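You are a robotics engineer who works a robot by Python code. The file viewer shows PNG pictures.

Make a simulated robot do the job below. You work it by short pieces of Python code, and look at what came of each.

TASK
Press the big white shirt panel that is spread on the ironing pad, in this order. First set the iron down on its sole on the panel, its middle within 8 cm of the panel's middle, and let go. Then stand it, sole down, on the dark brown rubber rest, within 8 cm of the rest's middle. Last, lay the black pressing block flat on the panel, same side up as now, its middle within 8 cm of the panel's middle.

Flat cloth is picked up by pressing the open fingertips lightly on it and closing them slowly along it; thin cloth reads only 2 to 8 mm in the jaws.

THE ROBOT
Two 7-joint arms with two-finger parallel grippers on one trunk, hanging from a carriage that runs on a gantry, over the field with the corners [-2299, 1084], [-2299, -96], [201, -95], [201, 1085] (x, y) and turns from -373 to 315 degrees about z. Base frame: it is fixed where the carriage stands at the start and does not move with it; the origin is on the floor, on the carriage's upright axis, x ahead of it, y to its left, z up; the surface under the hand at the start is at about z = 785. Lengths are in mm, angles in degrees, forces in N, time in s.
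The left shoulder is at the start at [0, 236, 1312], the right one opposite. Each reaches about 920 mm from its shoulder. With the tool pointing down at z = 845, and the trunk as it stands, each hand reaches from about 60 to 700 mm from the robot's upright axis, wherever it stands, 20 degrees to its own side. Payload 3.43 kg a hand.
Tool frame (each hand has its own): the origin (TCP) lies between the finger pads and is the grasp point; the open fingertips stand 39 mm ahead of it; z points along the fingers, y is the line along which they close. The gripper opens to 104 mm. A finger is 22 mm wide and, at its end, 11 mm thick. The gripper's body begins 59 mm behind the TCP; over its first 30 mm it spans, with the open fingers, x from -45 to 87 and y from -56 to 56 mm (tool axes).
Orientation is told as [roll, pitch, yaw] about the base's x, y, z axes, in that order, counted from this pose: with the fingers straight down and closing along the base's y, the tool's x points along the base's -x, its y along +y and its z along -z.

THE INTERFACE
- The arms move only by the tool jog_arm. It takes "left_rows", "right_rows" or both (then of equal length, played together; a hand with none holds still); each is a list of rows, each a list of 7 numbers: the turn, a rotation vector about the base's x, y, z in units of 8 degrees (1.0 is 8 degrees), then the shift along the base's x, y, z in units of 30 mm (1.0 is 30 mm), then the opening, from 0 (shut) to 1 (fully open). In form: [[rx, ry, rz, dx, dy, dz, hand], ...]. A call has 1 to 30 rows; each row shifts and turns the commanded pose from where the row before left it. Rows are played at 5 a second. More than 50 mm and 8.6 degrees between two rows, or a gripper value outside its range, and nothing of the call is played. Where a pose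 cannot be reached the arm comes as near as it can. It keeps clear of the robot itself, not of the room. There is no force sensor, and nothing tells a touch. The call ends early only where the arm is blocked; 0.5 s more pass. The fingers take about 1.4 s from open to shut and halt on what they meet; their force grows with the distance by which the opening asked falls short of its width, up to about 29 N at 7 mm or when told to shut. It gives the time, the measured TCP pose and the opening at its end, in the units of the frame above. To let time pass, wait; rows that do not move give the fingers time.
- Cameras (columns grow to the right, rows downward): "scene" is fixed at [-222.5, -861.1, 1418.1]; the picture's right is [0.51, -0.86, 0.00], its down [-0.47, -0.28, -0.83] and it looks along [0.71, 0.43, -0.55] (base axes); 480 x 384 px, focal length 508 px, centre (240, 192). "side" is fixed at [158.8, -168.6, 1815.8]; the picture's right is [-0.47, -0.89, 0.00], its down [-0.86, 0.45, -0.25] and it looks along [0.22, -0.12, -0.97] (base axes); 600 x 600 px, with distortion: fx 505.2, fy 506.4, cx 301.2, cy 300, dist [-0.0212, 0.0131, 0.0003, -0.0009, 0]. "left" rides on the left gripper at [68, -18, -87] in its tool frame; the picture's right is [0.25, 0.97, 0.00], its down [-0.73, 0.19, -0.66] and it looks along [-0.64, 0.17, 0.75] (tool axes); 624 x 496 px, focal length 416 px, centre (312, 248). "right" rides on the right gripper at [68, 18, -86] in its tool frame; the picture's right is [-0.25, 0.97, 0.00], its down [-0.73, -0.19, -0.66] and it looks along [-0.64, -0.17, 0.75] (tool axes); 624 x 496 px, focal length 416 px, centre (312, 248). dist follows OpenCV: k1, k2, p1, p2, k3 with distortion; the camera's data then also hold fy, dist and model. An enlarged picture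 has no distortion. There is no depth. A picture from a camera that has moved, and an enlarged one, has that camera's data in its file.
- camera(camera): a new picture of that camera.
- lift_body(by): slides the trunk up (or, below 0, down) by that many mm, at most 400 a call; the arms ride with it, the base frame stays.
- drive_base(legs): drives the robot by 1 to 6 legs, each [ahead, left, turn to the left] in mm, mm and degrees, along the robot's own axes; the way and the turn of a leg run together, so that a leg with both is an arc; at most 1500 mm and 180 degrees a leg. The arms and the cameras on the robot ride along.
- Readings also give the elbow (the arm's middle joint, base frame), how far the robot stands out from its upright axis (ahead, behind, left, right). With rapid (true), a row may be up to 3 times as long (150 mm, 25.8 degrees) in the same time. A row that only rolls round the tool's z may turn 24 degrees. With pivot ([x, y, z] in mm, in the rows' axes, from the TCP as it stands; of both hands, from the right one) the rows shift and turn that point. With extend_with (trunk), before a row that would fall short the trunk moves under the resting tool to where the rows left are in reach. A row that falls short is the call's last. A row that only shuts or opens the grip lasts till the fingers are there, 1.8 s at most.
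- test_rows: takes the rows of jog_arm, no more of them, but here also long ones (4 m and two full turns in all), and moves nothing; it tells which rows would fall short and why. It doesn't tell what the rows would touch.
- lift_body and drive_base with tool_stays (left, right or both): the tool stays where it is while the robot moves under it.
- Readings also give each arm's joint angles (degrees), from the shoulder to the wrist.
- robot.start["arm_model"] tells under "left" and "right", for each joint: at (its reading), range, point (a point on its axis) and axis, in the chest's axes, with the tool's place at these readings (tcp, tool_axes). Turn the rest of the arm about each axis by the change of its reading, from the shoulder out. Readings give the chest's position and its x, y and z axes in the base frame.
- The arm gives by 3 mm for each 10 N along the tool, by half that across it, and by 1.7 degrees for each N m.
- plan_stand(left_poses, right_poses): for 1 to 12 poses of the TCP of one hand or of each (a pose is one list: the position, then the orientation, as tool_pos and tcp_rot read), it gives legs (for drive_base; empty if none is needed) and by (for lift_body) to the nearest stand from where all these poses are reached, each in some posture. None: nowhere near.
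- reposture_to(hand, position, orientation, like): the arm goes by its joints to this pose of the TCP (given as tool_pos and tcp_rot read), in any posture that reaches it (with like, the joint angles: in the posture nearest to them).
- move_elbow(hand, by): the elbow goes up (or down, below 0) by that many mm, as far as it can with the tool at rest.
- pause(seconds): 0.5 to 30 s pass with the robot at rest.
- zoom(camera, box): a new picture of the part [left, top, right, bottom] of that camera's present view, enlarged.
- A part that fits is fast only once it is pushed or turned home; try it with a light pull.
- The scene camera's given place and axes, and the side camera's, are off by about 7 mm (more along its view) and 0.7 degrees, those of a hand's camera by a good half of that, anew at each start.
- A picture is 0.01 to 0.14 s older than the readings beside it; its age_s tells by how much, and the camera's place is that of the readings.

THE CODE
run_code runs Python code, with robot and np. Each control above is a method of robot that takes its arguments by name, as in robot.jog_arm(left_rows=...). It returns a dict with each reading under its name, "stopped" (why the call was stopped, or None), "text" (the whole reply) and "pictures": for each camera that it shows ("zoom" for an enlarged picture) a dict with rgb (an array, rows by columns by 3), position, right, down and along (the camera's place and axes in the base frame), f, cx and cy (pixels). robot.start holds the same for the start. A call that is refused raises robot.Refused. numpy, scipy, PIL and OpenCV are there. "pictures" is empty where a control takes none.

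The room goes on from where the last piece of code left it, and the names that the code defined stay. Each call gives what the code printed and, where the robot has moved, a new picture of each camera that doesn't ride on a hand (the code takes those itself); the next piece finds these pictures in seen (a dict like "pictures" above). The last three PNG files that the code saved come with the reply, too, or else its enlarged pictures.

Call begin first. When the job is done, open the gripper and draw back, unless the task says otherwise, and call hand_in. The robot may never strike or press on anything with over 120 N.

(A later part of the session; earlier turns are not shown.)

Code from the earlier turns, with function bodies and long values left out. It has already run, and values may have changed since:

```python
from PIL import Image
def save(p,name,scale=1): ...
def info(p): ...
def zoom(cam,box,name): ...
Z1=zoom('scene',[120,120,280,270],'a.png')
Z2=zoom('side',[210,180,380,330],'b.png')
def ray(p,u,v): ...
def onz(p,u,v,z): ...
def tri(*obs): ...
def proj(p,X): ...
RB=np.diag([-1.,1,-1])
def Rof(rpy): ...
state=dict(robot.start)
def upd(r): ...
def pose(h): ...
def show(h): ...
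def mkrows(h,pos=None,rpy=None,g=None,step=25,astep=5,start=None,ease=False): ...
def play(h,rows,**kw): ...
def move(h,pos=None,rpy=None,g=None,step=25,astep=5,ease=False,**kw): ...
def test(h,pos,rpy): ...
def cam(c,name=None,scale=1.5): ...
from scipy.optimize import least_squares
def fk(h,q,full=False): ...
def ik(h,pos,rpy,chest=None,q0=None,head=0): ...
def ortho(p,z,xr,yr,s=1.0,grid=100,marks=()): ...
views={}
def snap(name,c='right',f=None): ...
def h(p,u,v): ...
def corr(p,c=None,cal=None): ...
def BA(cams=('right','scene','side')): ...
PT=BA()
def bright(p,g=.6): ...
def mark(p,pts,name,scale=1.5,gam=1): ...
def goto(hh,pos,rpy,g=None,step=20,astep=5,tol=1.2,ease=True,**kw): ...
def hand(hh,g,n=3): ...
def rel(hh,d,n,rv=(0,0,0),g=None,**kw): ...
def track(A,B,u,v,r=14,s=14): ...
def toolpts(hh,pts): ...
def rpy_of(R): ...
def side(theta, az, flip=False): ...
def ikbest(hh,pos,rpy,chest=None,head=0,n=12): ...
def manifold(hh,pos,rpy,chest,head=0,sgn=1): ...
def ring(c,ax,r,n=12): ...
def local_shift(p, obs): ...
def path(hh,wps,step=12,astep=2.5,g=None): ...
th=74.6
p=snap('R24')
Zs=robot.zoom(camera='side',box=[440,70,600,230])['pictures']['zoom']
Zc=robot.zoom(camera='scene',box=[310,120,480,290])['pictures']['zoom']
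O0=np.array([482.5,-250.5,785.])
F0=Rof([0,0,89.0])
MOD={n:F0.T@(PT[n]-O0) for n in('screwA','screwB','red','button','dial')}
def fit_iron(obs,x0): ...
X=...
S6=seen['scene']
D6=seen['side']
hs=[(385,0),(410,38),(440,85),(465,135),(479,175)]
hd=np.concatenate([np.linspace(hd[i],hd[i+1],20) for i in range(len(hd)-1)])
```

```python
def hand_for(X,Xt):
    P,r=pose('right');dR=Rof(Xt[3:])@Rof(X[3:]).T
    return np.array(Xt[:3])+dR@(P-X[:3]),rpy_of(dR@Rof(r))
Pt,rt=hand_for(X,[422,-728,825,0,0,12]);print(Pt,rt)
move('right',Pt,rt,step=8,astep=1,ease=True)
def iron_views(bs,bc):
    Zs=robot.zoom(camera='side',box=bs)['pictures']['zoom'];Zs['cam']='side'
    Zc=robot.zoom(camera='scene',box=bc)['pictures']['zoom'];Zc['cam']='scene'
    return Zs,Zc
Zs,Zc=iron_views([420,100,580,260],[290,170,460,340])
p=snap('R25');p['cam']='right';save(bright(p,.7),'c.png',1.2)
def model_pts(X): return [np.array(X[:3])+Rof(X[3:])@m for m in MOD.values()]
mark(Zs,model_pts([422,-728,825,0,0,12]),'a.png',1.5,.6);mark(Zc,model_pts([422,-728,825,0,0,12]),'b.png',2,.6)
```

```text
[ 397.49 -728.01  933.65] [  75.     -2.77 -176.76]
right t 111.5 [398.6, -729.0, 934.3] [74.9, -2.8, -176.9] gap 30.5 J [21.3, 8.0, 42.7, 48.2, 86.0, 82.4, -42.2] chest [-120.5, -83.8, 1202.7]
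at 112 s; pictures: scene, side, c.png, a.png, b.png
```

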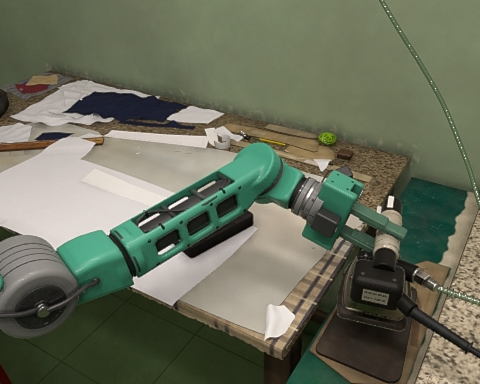

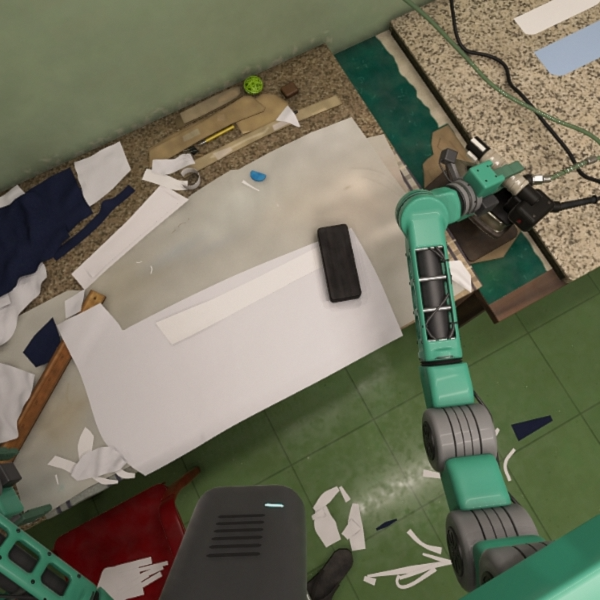

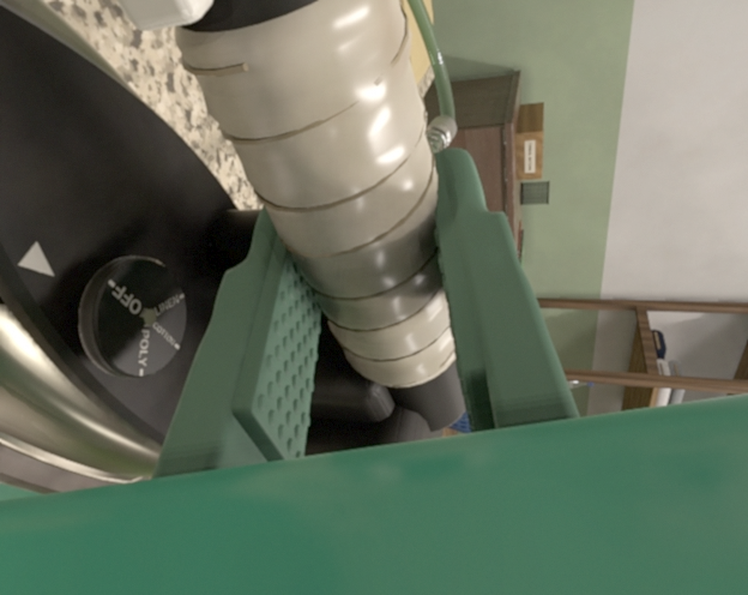

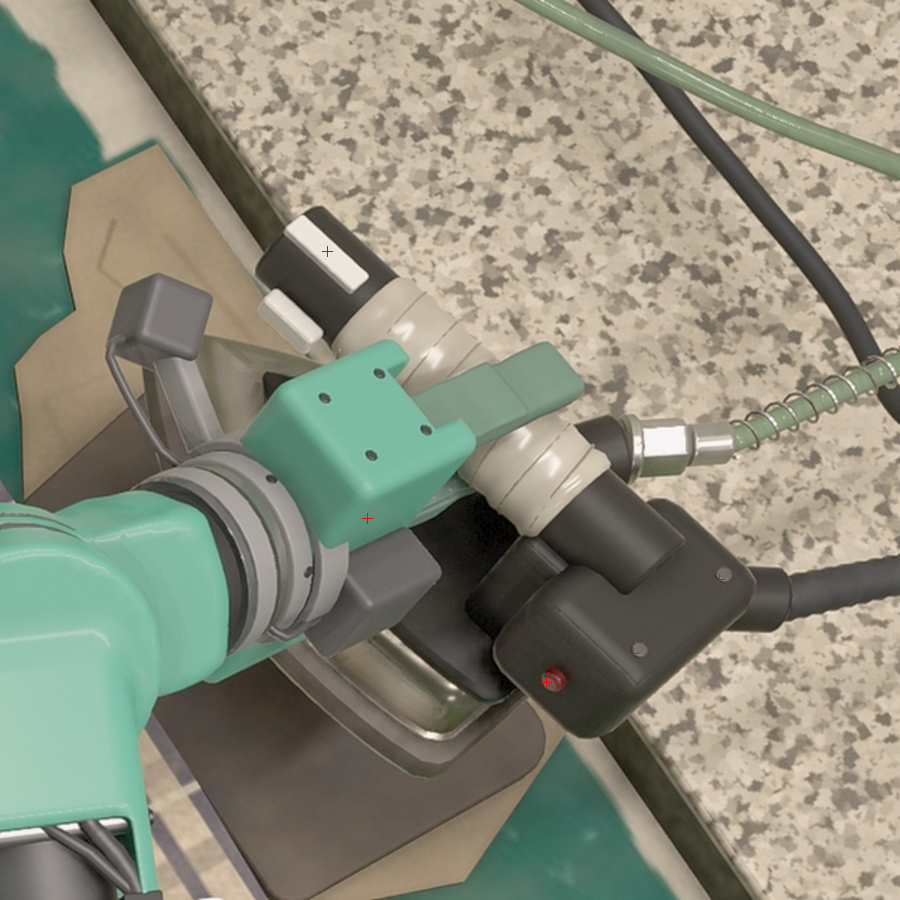

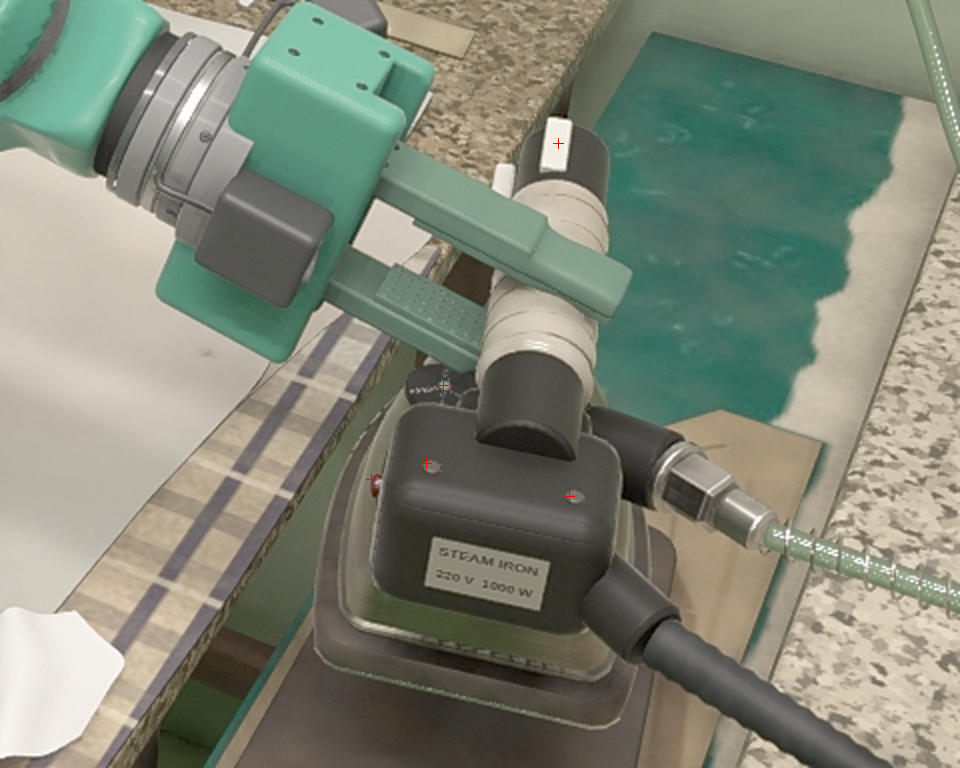

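```python
X=fit_iron([(Zs,1.5,'screwA',725,575),(Zs,1.5,'screwB',640,650),(Zs,1.5,'red',553,681),(Zs,1.5,'button',327,252),(Zc,2,'screwA',575,497),(Zc,2,'screwB',432,467),(Zc,2,'red',376,485),(Zc,2,'button',557,144),(Zc,2,'dial',444,384)],X)
XT=[422,-729,756,0,0,10.5]
Pt,rt=hand_for(X,XT);print(Pt,rt)
move('right',Pt,rt,step=6,astep=1,ease=True);print(state['right_elbow'])
Zs,Zc=iron_views([400,120,560,280],[280,214,450,384])
p=snap('R26');p['cam']='right';save(bright(p,.7),'c.png',1.2)
mark(Zs,model_pts(XT),'a.png',1.5,.6);mark(Zc,model_pts(XT),'b.png',2,.6)
```

```text
iron sole centre [ 421.82 -728.36  825.44] roll,pitch,yaw [-0.07 -0.11 12.86] res 1.2
[ 399.   -728.78  864.91] [  74.85   -2.92 -179.26]
right t 115.3 [397.1, -728.6, 865.7] [75.0, -2.6, -179.4] gap 30.5 J [21.1, 13.1, 34.7, 41.5, 82.1, 82.1, -31.2] chest [-120.5, -83.8, 1202.7]
[50.1, -385.1, 964.7]
at 115 s; pictures: scene, side, c.png, a.png, b.png
```

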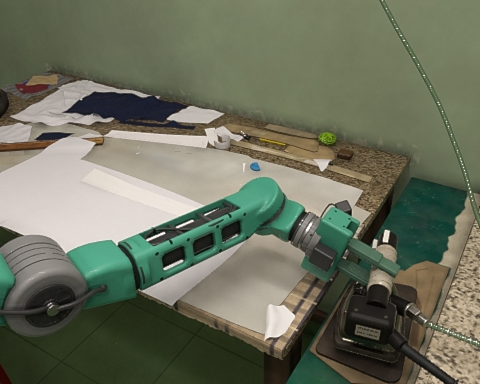

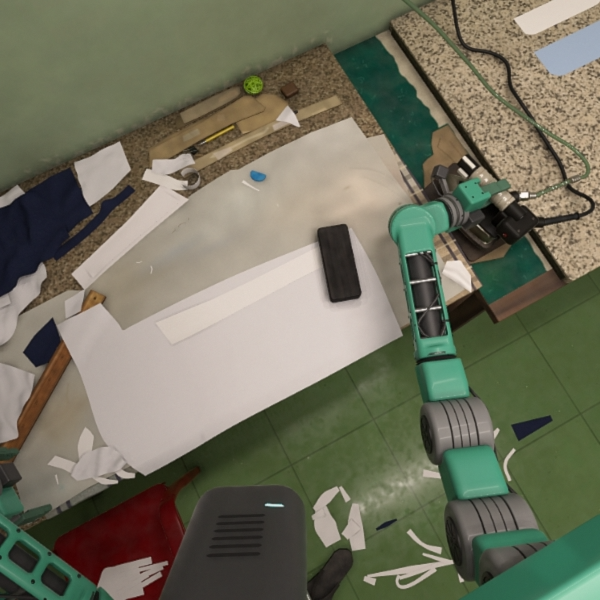

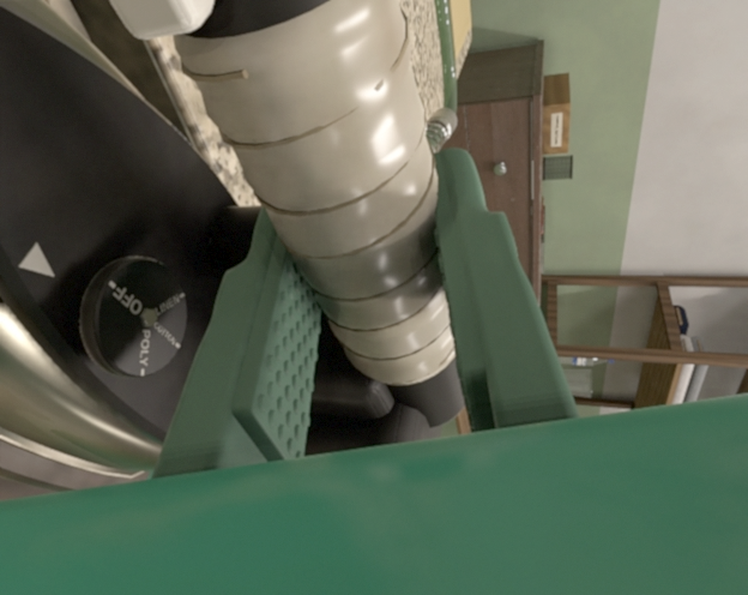

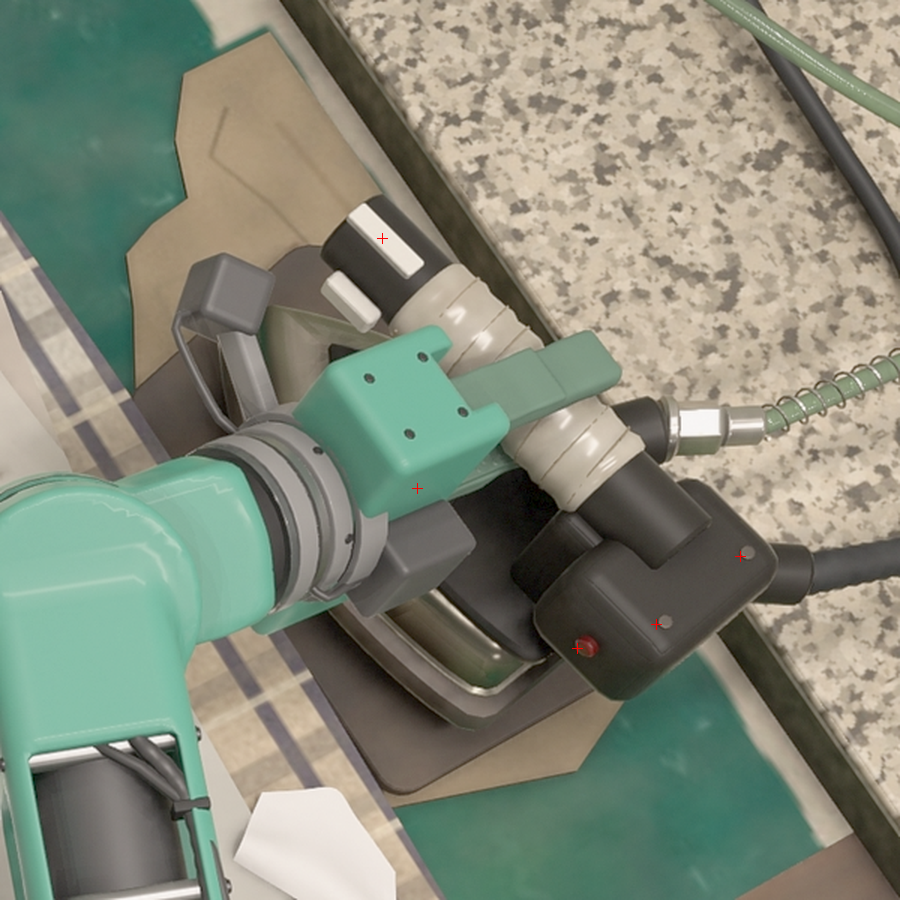

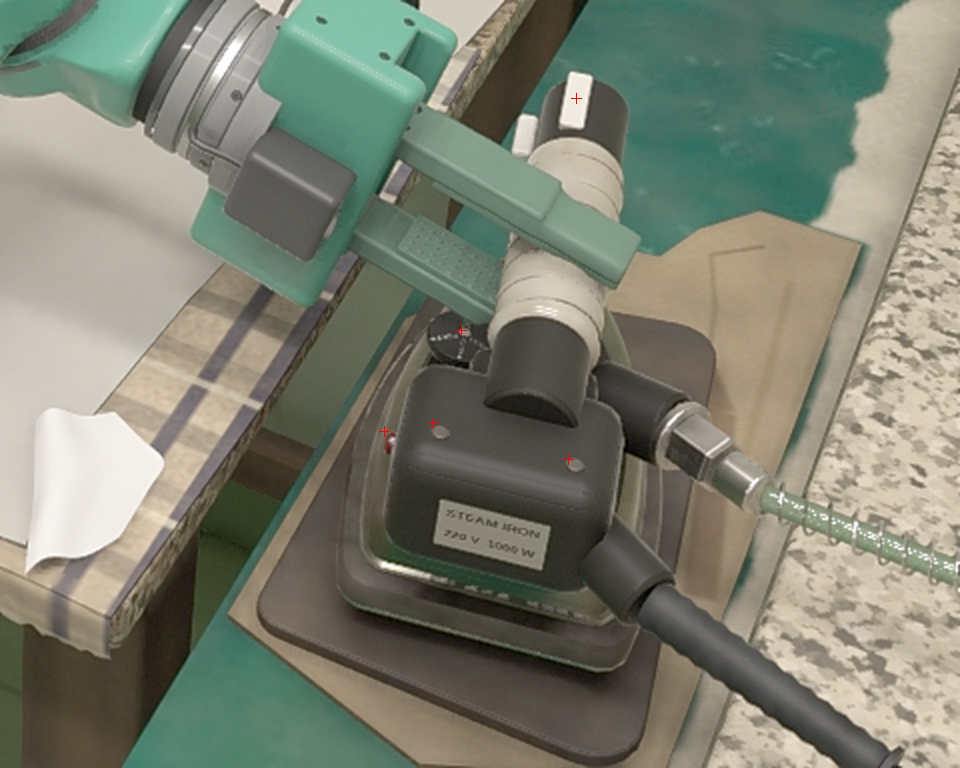

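```python
X=fit_iron([(Zs,1.5,'screwA',748,553),(Zs,1.5,'screwB',665,622),(Zs,1.5,'red',586,648),(Zs,1.5,'button',385,240),(Zc,2,'screwA',575,465),(Zc,2,'screwB',440,433),(Zc,2,'red',389,442),(Zc,2,'button',576,100),(Zc,2,'dial',466,332)],X)
XT=[421,-728,739,0,0,X[5]]
Pt,rt=hand_for(X,XT);print(Pt,rt)
move('right',Pt,rt,step=3,astep=1,ease=True)
bs,bc=[400,130,550,280],[290,230,444,384]
Zs,Zc=iron_views(bs,bc)
p=snap('R27');p['cam']='right'
rel('right',[0,0,-3],3)
Zs2,Zc2=iron_views(bs,bc)
p=snap('R28');p['cam']='right';save(bright(p,.7),'c.png',1.2)
for n,Xp in zip(MOD,model_pts(XT)):
    u,v=proj(corr(Zc),Xp).round().astype(int);print(n,track(Zc,Zc2,u,v,r=12,s=8))
mark(Zs2,model_pts([421,-728,735.5,0,0,X[5]]),'a.png',1.5,.6);mark(Zc2,model_pts([421,-728,735.5,0,0,X[5]]),'b.png',2,.6)
```

```text
iron sole centre [ 422.18 -731.32  756.36] roll,pitch,yaw [-0.77 -0.59 11.36] res 1.0
[ 397.31 -726.5   848.67] [  74.35   -3.32 -179.36]
right t 117.6 [398.4, -727.2, 850.9] [74.6, -3.5, -179.5] gap 30.5 J [20.8, 14.5, 32.9, 39.8, 81.8, 82.1, -29.8] chest [-120.4, -83.9, 1202.7]
right t 118.7 [398.1, -727.7, 845.8] [74.6, -3.4, -179.4] gap 30.5 J [20.9, 14.6, 32.6, 39.6, 81.8, 81.6, -29.2] chest [-120.6, -84.0, 1202.7]
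screwA (1.0, 4.75, 0.98)
screwB (1.0, 4.75, 0.98)
red (1.0, 5.0, 0.93)
button (0.0, 3.75, 1.0)
dial (0.5, 4.0, 0.87)
at 119 s; pictures: scene, side, c.png, a.png, b.png
```

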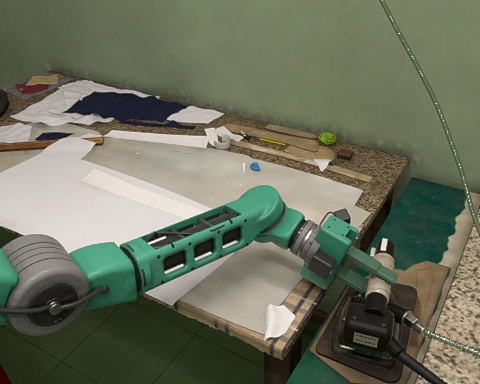

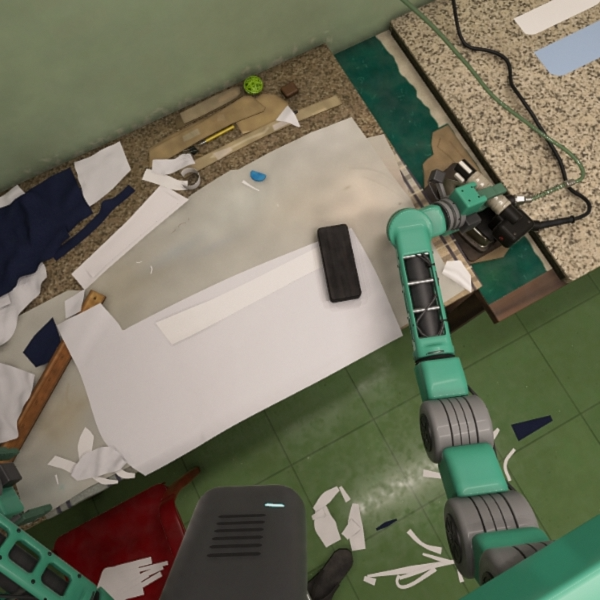

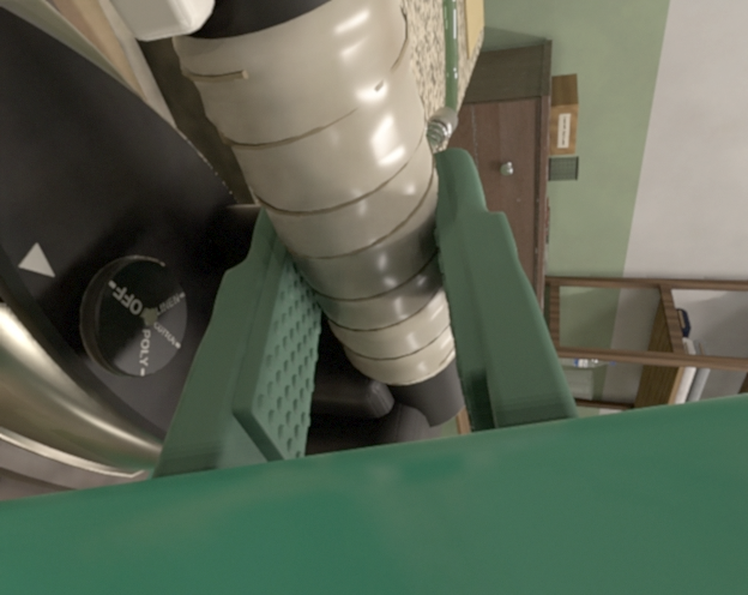

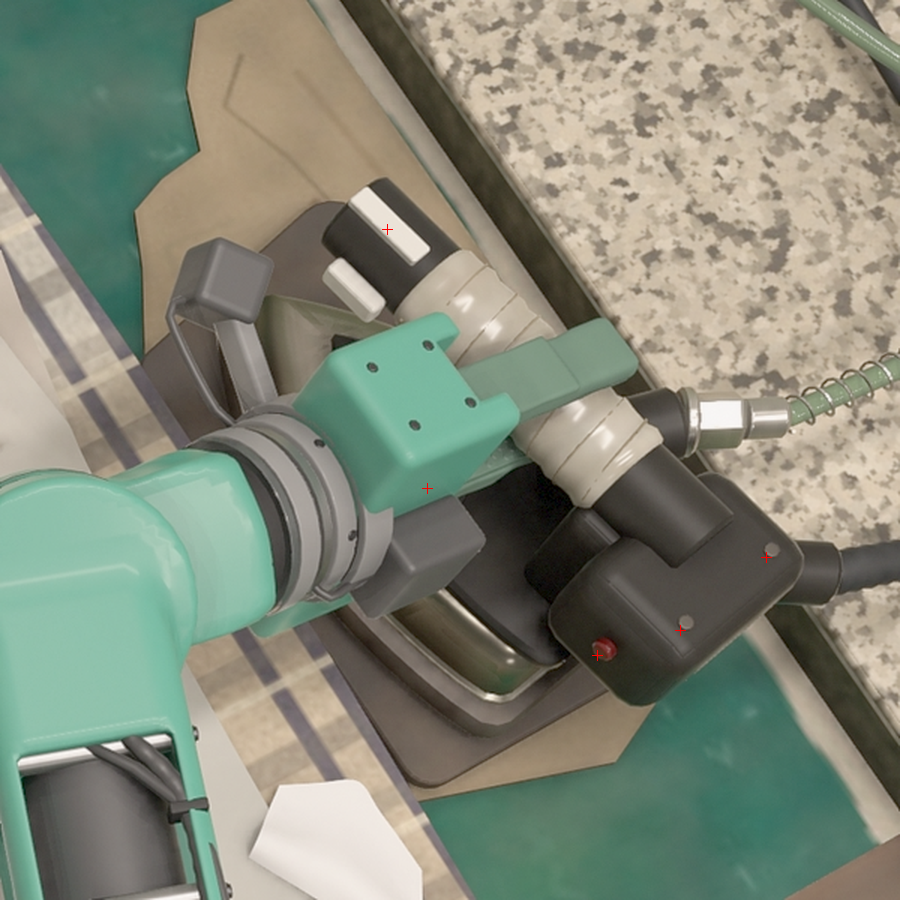

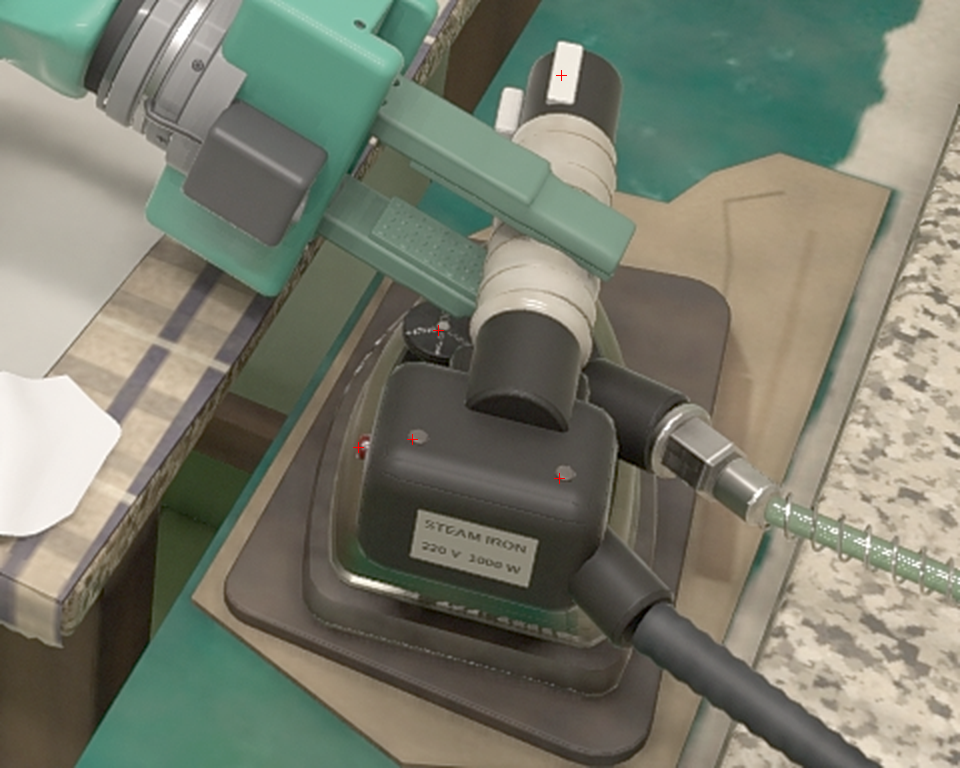

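```python
rel('right',[0,0,-3],3)
Zs3,Zc3=iron_views(bs,bc)
for n,Xp in zip(MOD,model_pts(XT)):
    u,v=proj(corr(Zc),Xp).round().astype(int);print(n,track(Zc2,Zc3,u,v,r=12,s=8))
print('sole',track(Zc2,Zc3,160,305,r=12,s=8),track(Zc2,Zc3,303,340,r=12,s=8),'rest',track(Zc2,Zc3,118,300,r=12,s=8))
```

```text
right t 119.6 [397.6, -727.2, 845.4] [74.7, -3.1, -179.4] gap 30.5 J [20.9, 14.3, 32.6, 39.7, 81.6, 81.6, -28.8] chest [-120.5, -84.1, 1202.8]
screwA (-0.75, 1.0, 0.98)
screwB (-1.0, 1.5, 0.98)
red (-0.75, 1.25, 0.89)
button (-1.0, 0.25, 1.0)
dial (-0.5, 0.75, 0.92)
sole (0.0, 1.0, 0.97) (0.0, 0.5, 0.91) rest (0.0, 0.0, 1.0)
at 120 s; pictures: scene, side, 161_zoom.png, 162_zoom.png
```

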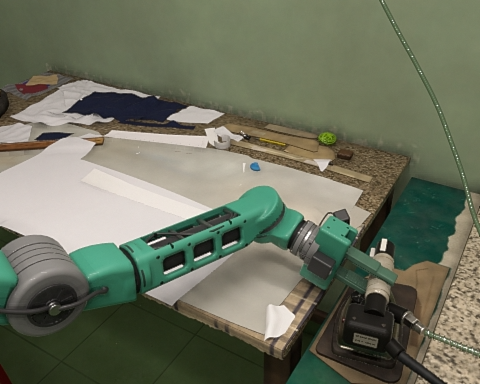

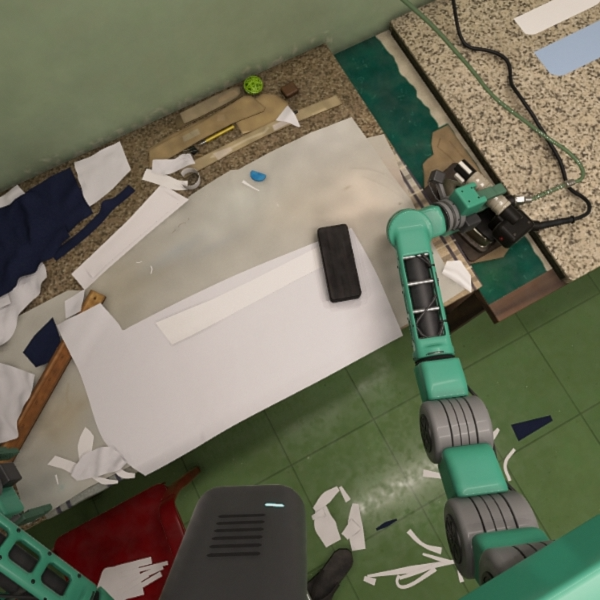

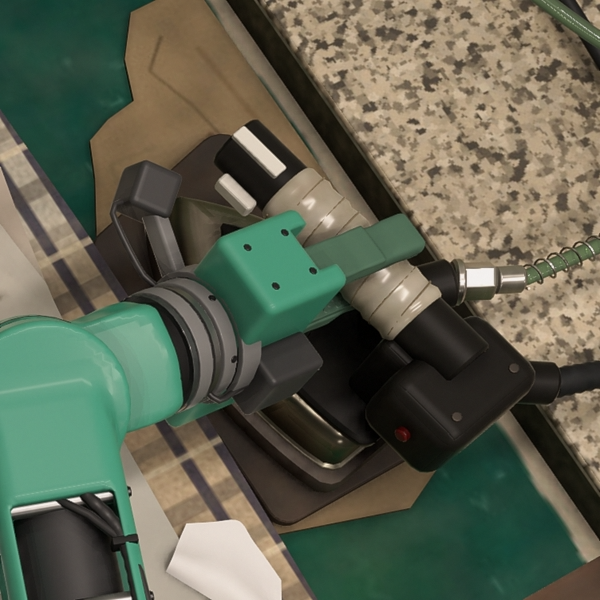

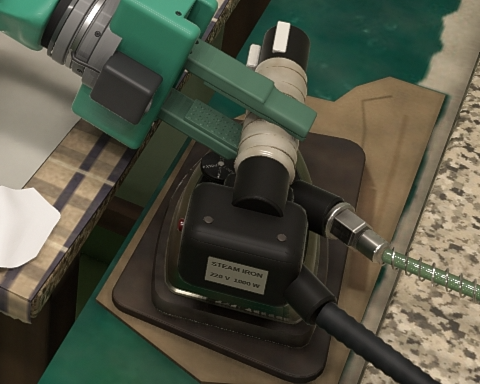

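```python
hand('right',0.35,2);hand('right',0.46,3)
Zs4,Zc4=iron_views(bs,bc)
for n,Xp in zip(MOD,model_pts(XT)):
    u,v=proj(corr(Zc),Xp).round().astype(int);print(n,track(Zc3,Zc4,u,v,r=12,s=8))
p=snap('R29');p['cam']='right';save(bright(p,.7),'a.png',1.2);save(bright(Zc4,.6),'b.png',2)
```

```text
right t 120.6 [399.7, -729.1, 847.3] [74.6, -3.2, -179.4] gap 36.7 J [20.9, 14.7, 32.6, 39.6, 81.9, 81.7, -29.2] chest [-121.1, -85.2, 1202.6]
right t 121.8 [400.2, -727.7, 848.6] [74.5, -3.1, -179.2] gap 47.0 J [20.8, 14.5, 32.6, 39.7, 81.9, 81.5, -29.0] chest [-119.4, -86.2, 1202.3]
screwA (-0.25, 1.0, 0.98)
screwB (-0.25, 2.0, 0.98)
red (0.0, 2.0, 0.95)
button (-2.0, 0.5, 1.0)
dial (-0.75, 1.75, 0.84)
at 122 s; pictures: scene, side, a.png, b.png
```

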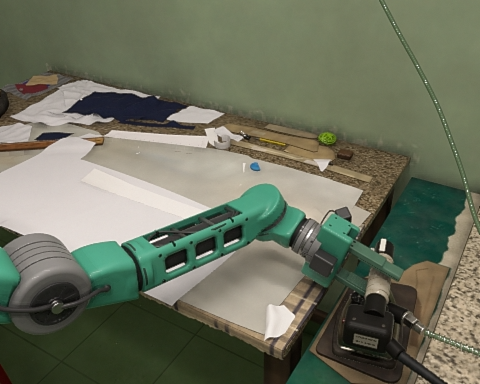

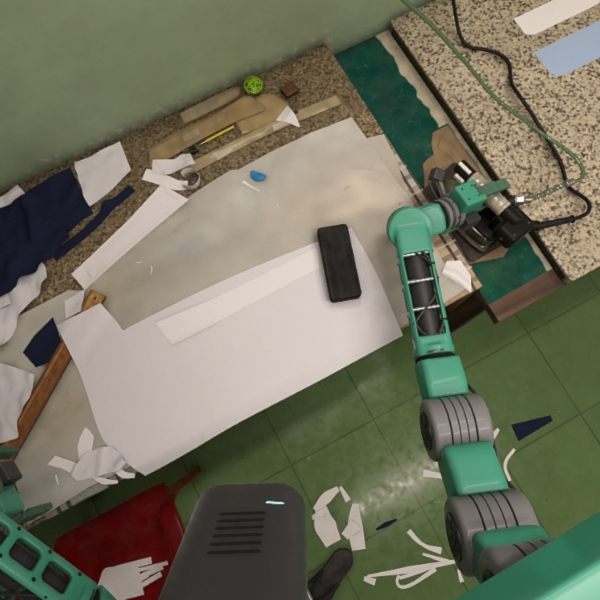

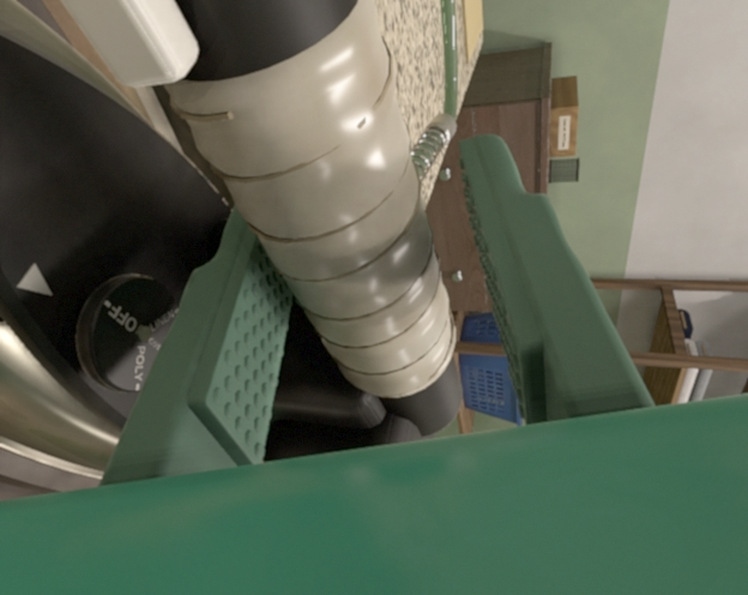

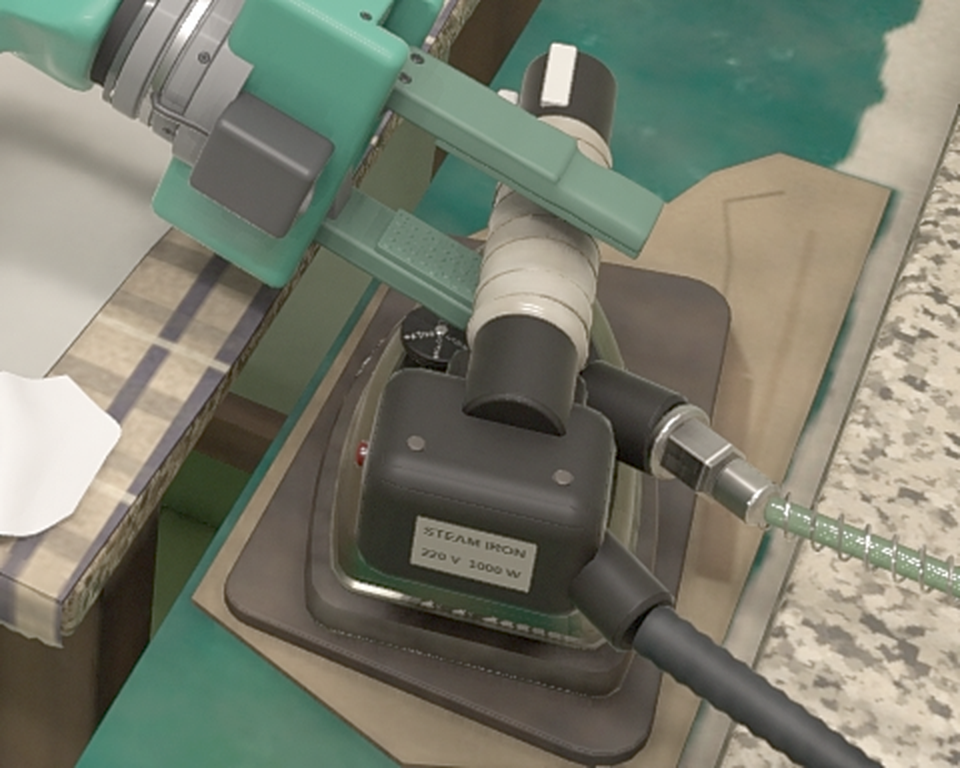

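```python
A2=Rof(pose('right')[1])@RB@np.array([0,0,1.]);print(A2)
rel('right',[0,0,-2],2)
rel('right',-A2*95,14)
Zs5,Zc5=iron_views(bs,bc)
for n,Xp in zip(MOD,model_pts(XT)):
    u,v=proj(corr(Zc),Xp).round().astype(int);print(n,track(Zc4,Zc5,u,v,r=12,s=8))
rel('right',[0,30,120],8)
Zs5,Zc5=iron_views(bs,bc)
save(bright(Zs5,.6),'a.png',1.5);save(bright(Zc5,.6),'b.png',2)
```

```text
[-0.   -0.96 -0.27]
right t 122.5 [400.7, -728.9, 848.3] [74.7, -2.9, -179.4] gap 46.8 J [20.8, 14.8, 32.3, 39.4, 81.7, 81.5, -28.6] chest [-119.6, -86.1, 1202.3]
right t 126.4 [395.3, -634.9, 865.3] [74.6, -3.4, -179.4] gap 47.2 J [11.5, 4.7, 39.3, 47.3, 77.4, 94.8, -36.3] chest [-119.2, -85.0, 1202.9]
screwA (0.25, 0.0, 0.97)
screwB (0.25, 0.0, 0.98)
red (0.25, 0.0, 0.95)
button (0.0, 0.0, 1.0)
dial (0.0, 0.0, 0.39)
right t 128.5 [396.6, -606.3, 983.8] [74.5, -3.4, -179.4] gap 47.2 J [8.3, 0.8, 50.6, 54.5, 74.3, 104.5, -53.8] chest [-120.3, -85.3, 1207.0]
at 129 s; pictures: scene, side, a.png, b.png
```

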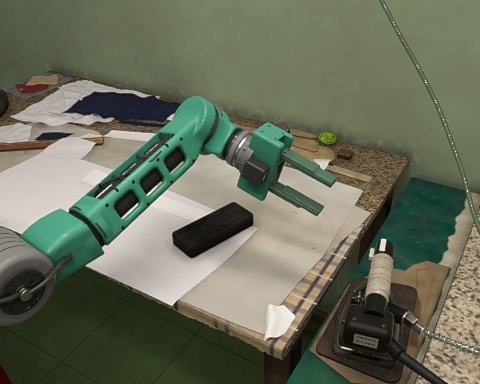

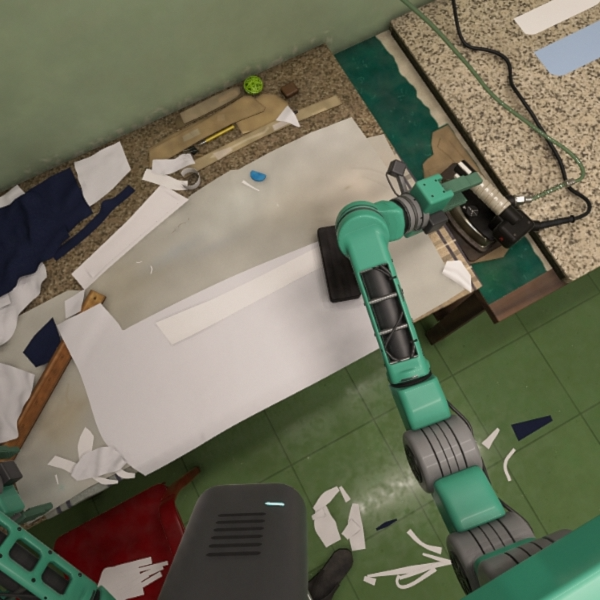

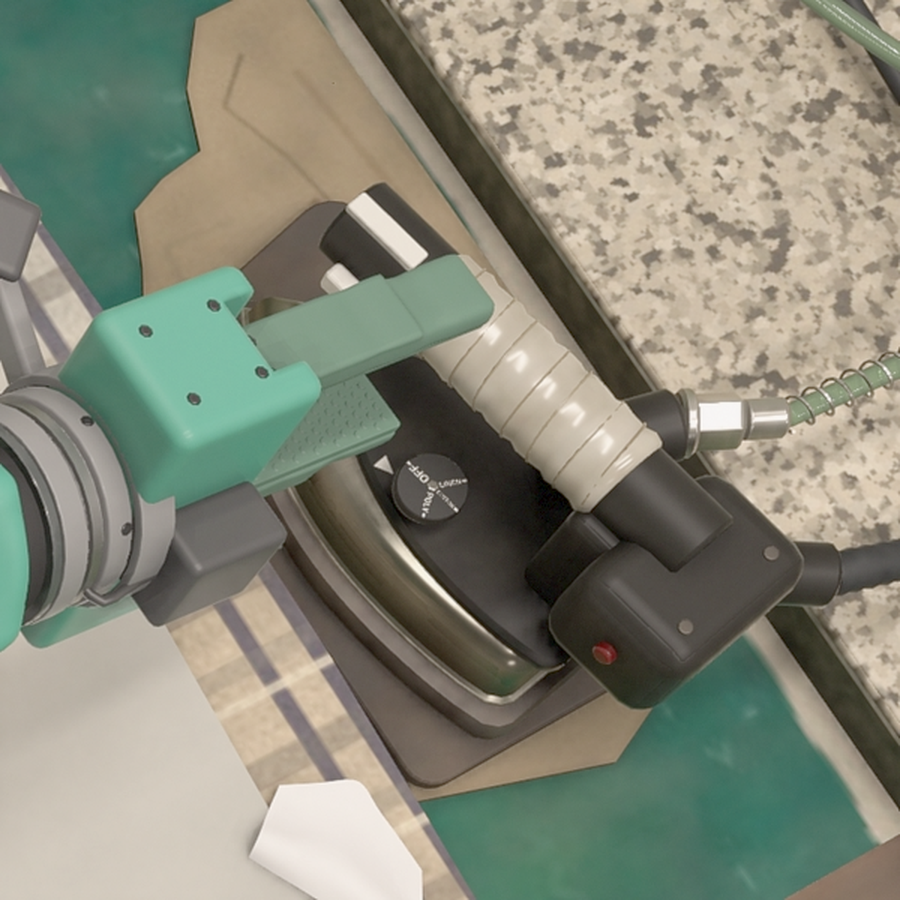

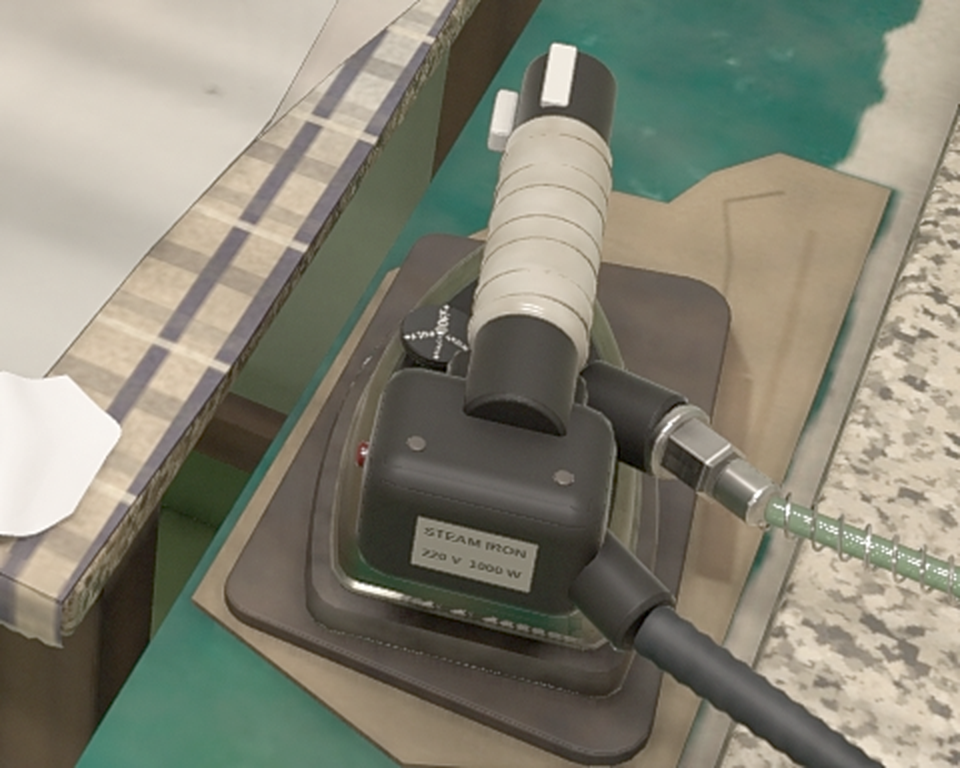

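```python
X=fit_iron([(Zs5,1.5,'screwA',771,553),(Zs5,1.5,'screwB',685,627),(Zs5,1.5,'red',603,653),(Zs5,1.5,'button',387,231),(Zs5,1.5,'dial',432,485),(Zc5,2,'screwA',563,478),(Zc5,2,'screwB',416,443),(Zc5,2,'red',361,455),(Zc5,2,'button',559,75),(Zc5,2,'dial',440,331)],X)
XI=X.copy()
for a,b in [((169,289),(426,457)),((217,330),(532,443)),((378,243),(484,191))]: print(tri((corr(Z1),*a),(corr(Z2),*b)))
r=upd(robot.lift_body(by=140));show('right')
wps=[([400,-560,1080],side(40,-89,True)),([425,-400,1000],[0,0,161.5])]
rows=path('right',wps,20,4,g=1.0);print(len(rows));print(robot.test_rows(right_rows=rows[:30])['text'])
```

```text
iron sole centre [ 421.35 -729.96  736.3 ] roll,pitch,yaw [-1.08 -0.2  12.08] res 1.2
(array([ 367.9, -338.4,  809.9]), [0.7, 0.7])
(array([ 346.9, -397.4,  809.3]), [1.3, 1.3])
(array([ 495.7, -448. ,  812.5]), [0.1, 0.1])
right t 130.8 [398.1, -606.9, 1124.4] [74.5, -3.3, -179.4] gap 47.2 J [8.3, 0.7, 51.3, 53.9, 74.3, 104.5, -53.7] chest [-119.7, -85.9, 1346.8]
21
every row is in reach
at 131 s; pictures: scene, side
```

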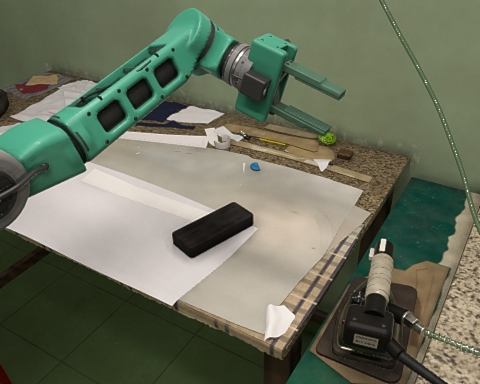

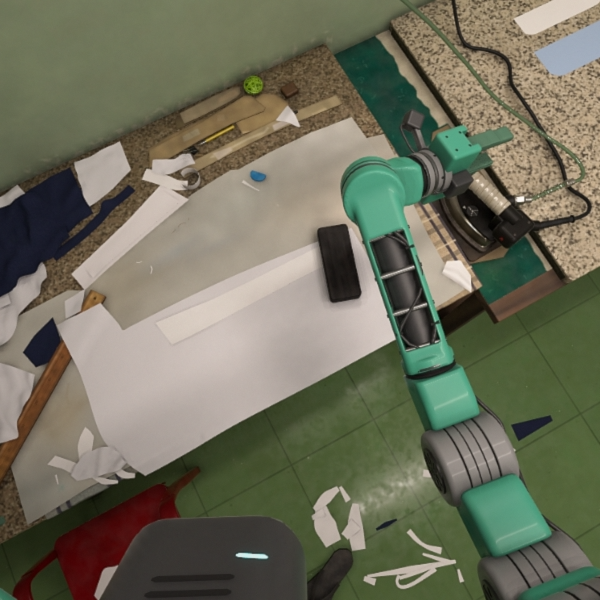

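```python
Zs=robot.zoom(camera='side',box=[280,200,400,320])['pictures']['zoom'];Zs['cam']='side'
play('right',rows)
move('right',[432,-394,930],[0,0,161.5],step=15,ease=True)
p=snap('R30');p['cam']='right';save(bright(p,.6),'a.png',1.5)
Image.fromarray(np.hstack([ortho(bright(corr(q),.55),811,(310,550),(-490,-300),2.5,50) for q in (Zs,p)])).save('b.png')
```

```text
right t 135.4 [423.5, -400.6, 999.5] [0.0, 0.0, 161.7] gap 103.9 J [8.0, 10.1, 45.4, 53.7, 125.6, 140.4, -44.3] chest [-119.9, -86.0, 1346.9]
right t 137.4 [431.6, -393.8, 930.6] [0.2, -0.1, 161.2] gap 103.9 J [7.1, 13.0, 34.8, 53.4, 135.0, 126.6, -33.5] chest [-119.8, -85.8, 1346.9]
at 137 s; pictures: scene, side, a.png, b.png
```

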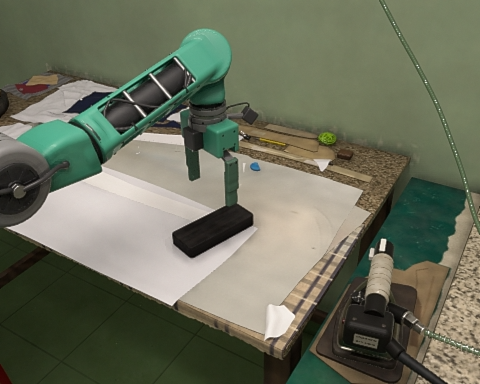

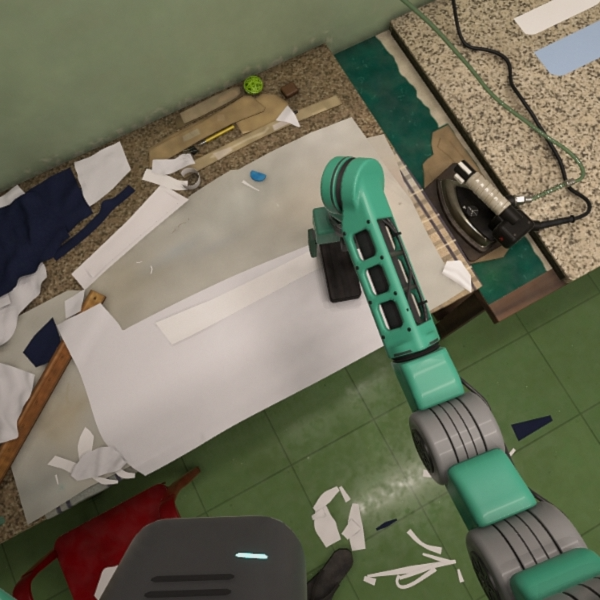

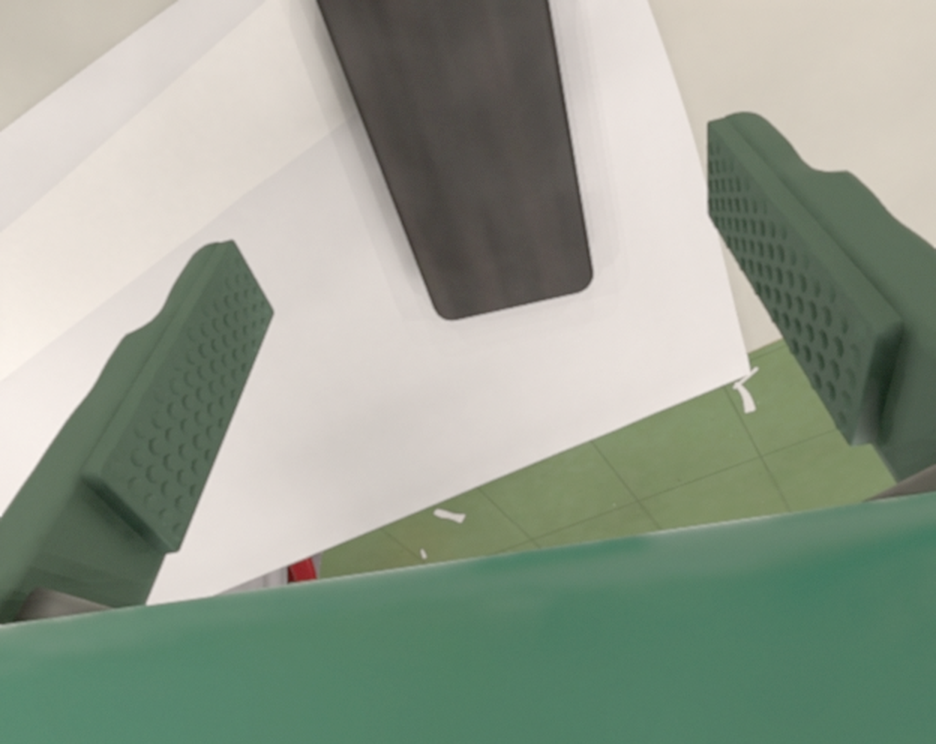

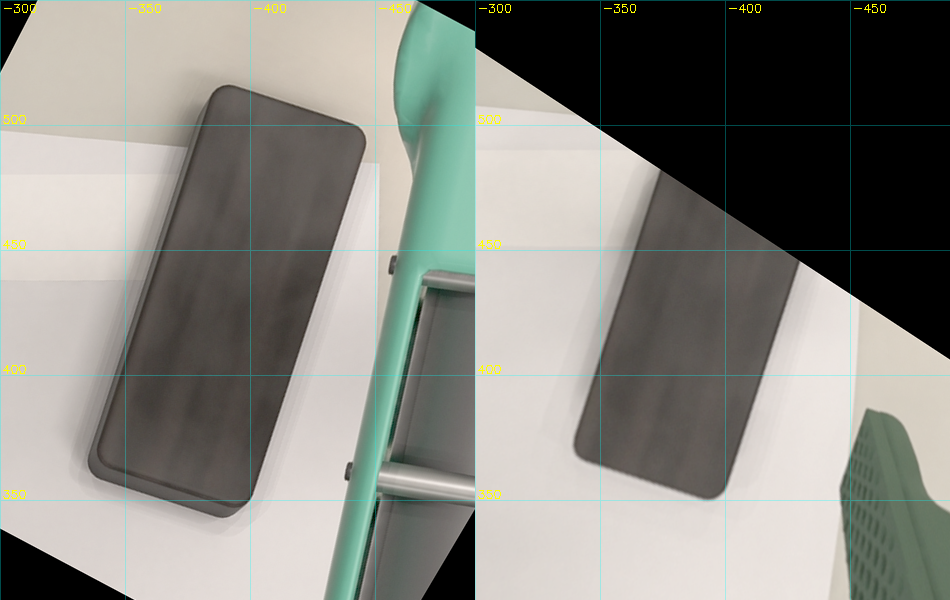

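```python
p=views['R30'];q=corr(p);P,r=p['tool'];T=Rof(r)@RB
for (u,v),yy in [((233,241),-52),((273,313),-52),((708,123),52),((708,213),52)]:
    o,d=ray(q,u/1.5,v/1.5);o=T.T@(o-P);d=T.T@d;print(o+d*(yy-o[1])/d[1])
goto('right',[432,-392.3,850],[0,0,161.8],step=12)
rel('right',[0,0,826-pose('right')[0][2]],6)
p=snap('R31');p['cam']='right';save(bright(p,.6),'a.png',1.2)
Z=zoom('scene',[160,180,270,270],'b.png')
```

```text
[ 12.72 -52.    38.55]
[ -7.46 -52.    38.11]
[11.93 52.   41.2 ]
[-8.51 52.   41.51]
right t 139.8 [434.4, -392.8, 849.3] [-0.2, 0.2, 161.6] gap 103.9 J [7.1, 16.7, 24.9, 49.4, 144.3, 110.6, -24.9] chest [-119.8, -85.9, 1346.9]
right t 140.4 [430.7, -390.8, 851.4] [0.2, 0.0, 162.2] gap 103.9 J [6.9, 16.0, 25.4, 49.8, 143.6, 111.4, -25.7] chest [-119.7, -85.8, 1346.9]
right t 142.0 [430.3, -392.0, 826.6] [0.1, -0.2, 162.2] gap 103.9 J [7.0, 17.8, 22.3, 47.6, 146.0, 106.6, -23.3] chest [-119.7, -85.9, 1346.9]
{'position': array([-222.5, -861.1, 1418.1]), 'right': array([ 0.51, -0.86,  0.  ]), 'down': array([-0.47, -0.28, -0.83]), 'along': array([ 0.71,  0.43, -0.55]), 'f': 2165.1, 'cx': 346.7, 'cy': 51.2, 'age_s': 0.075, 'rgb': (384, 480, 3)}
at 142 s; pictures: scene, side, a.png, b.png
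```

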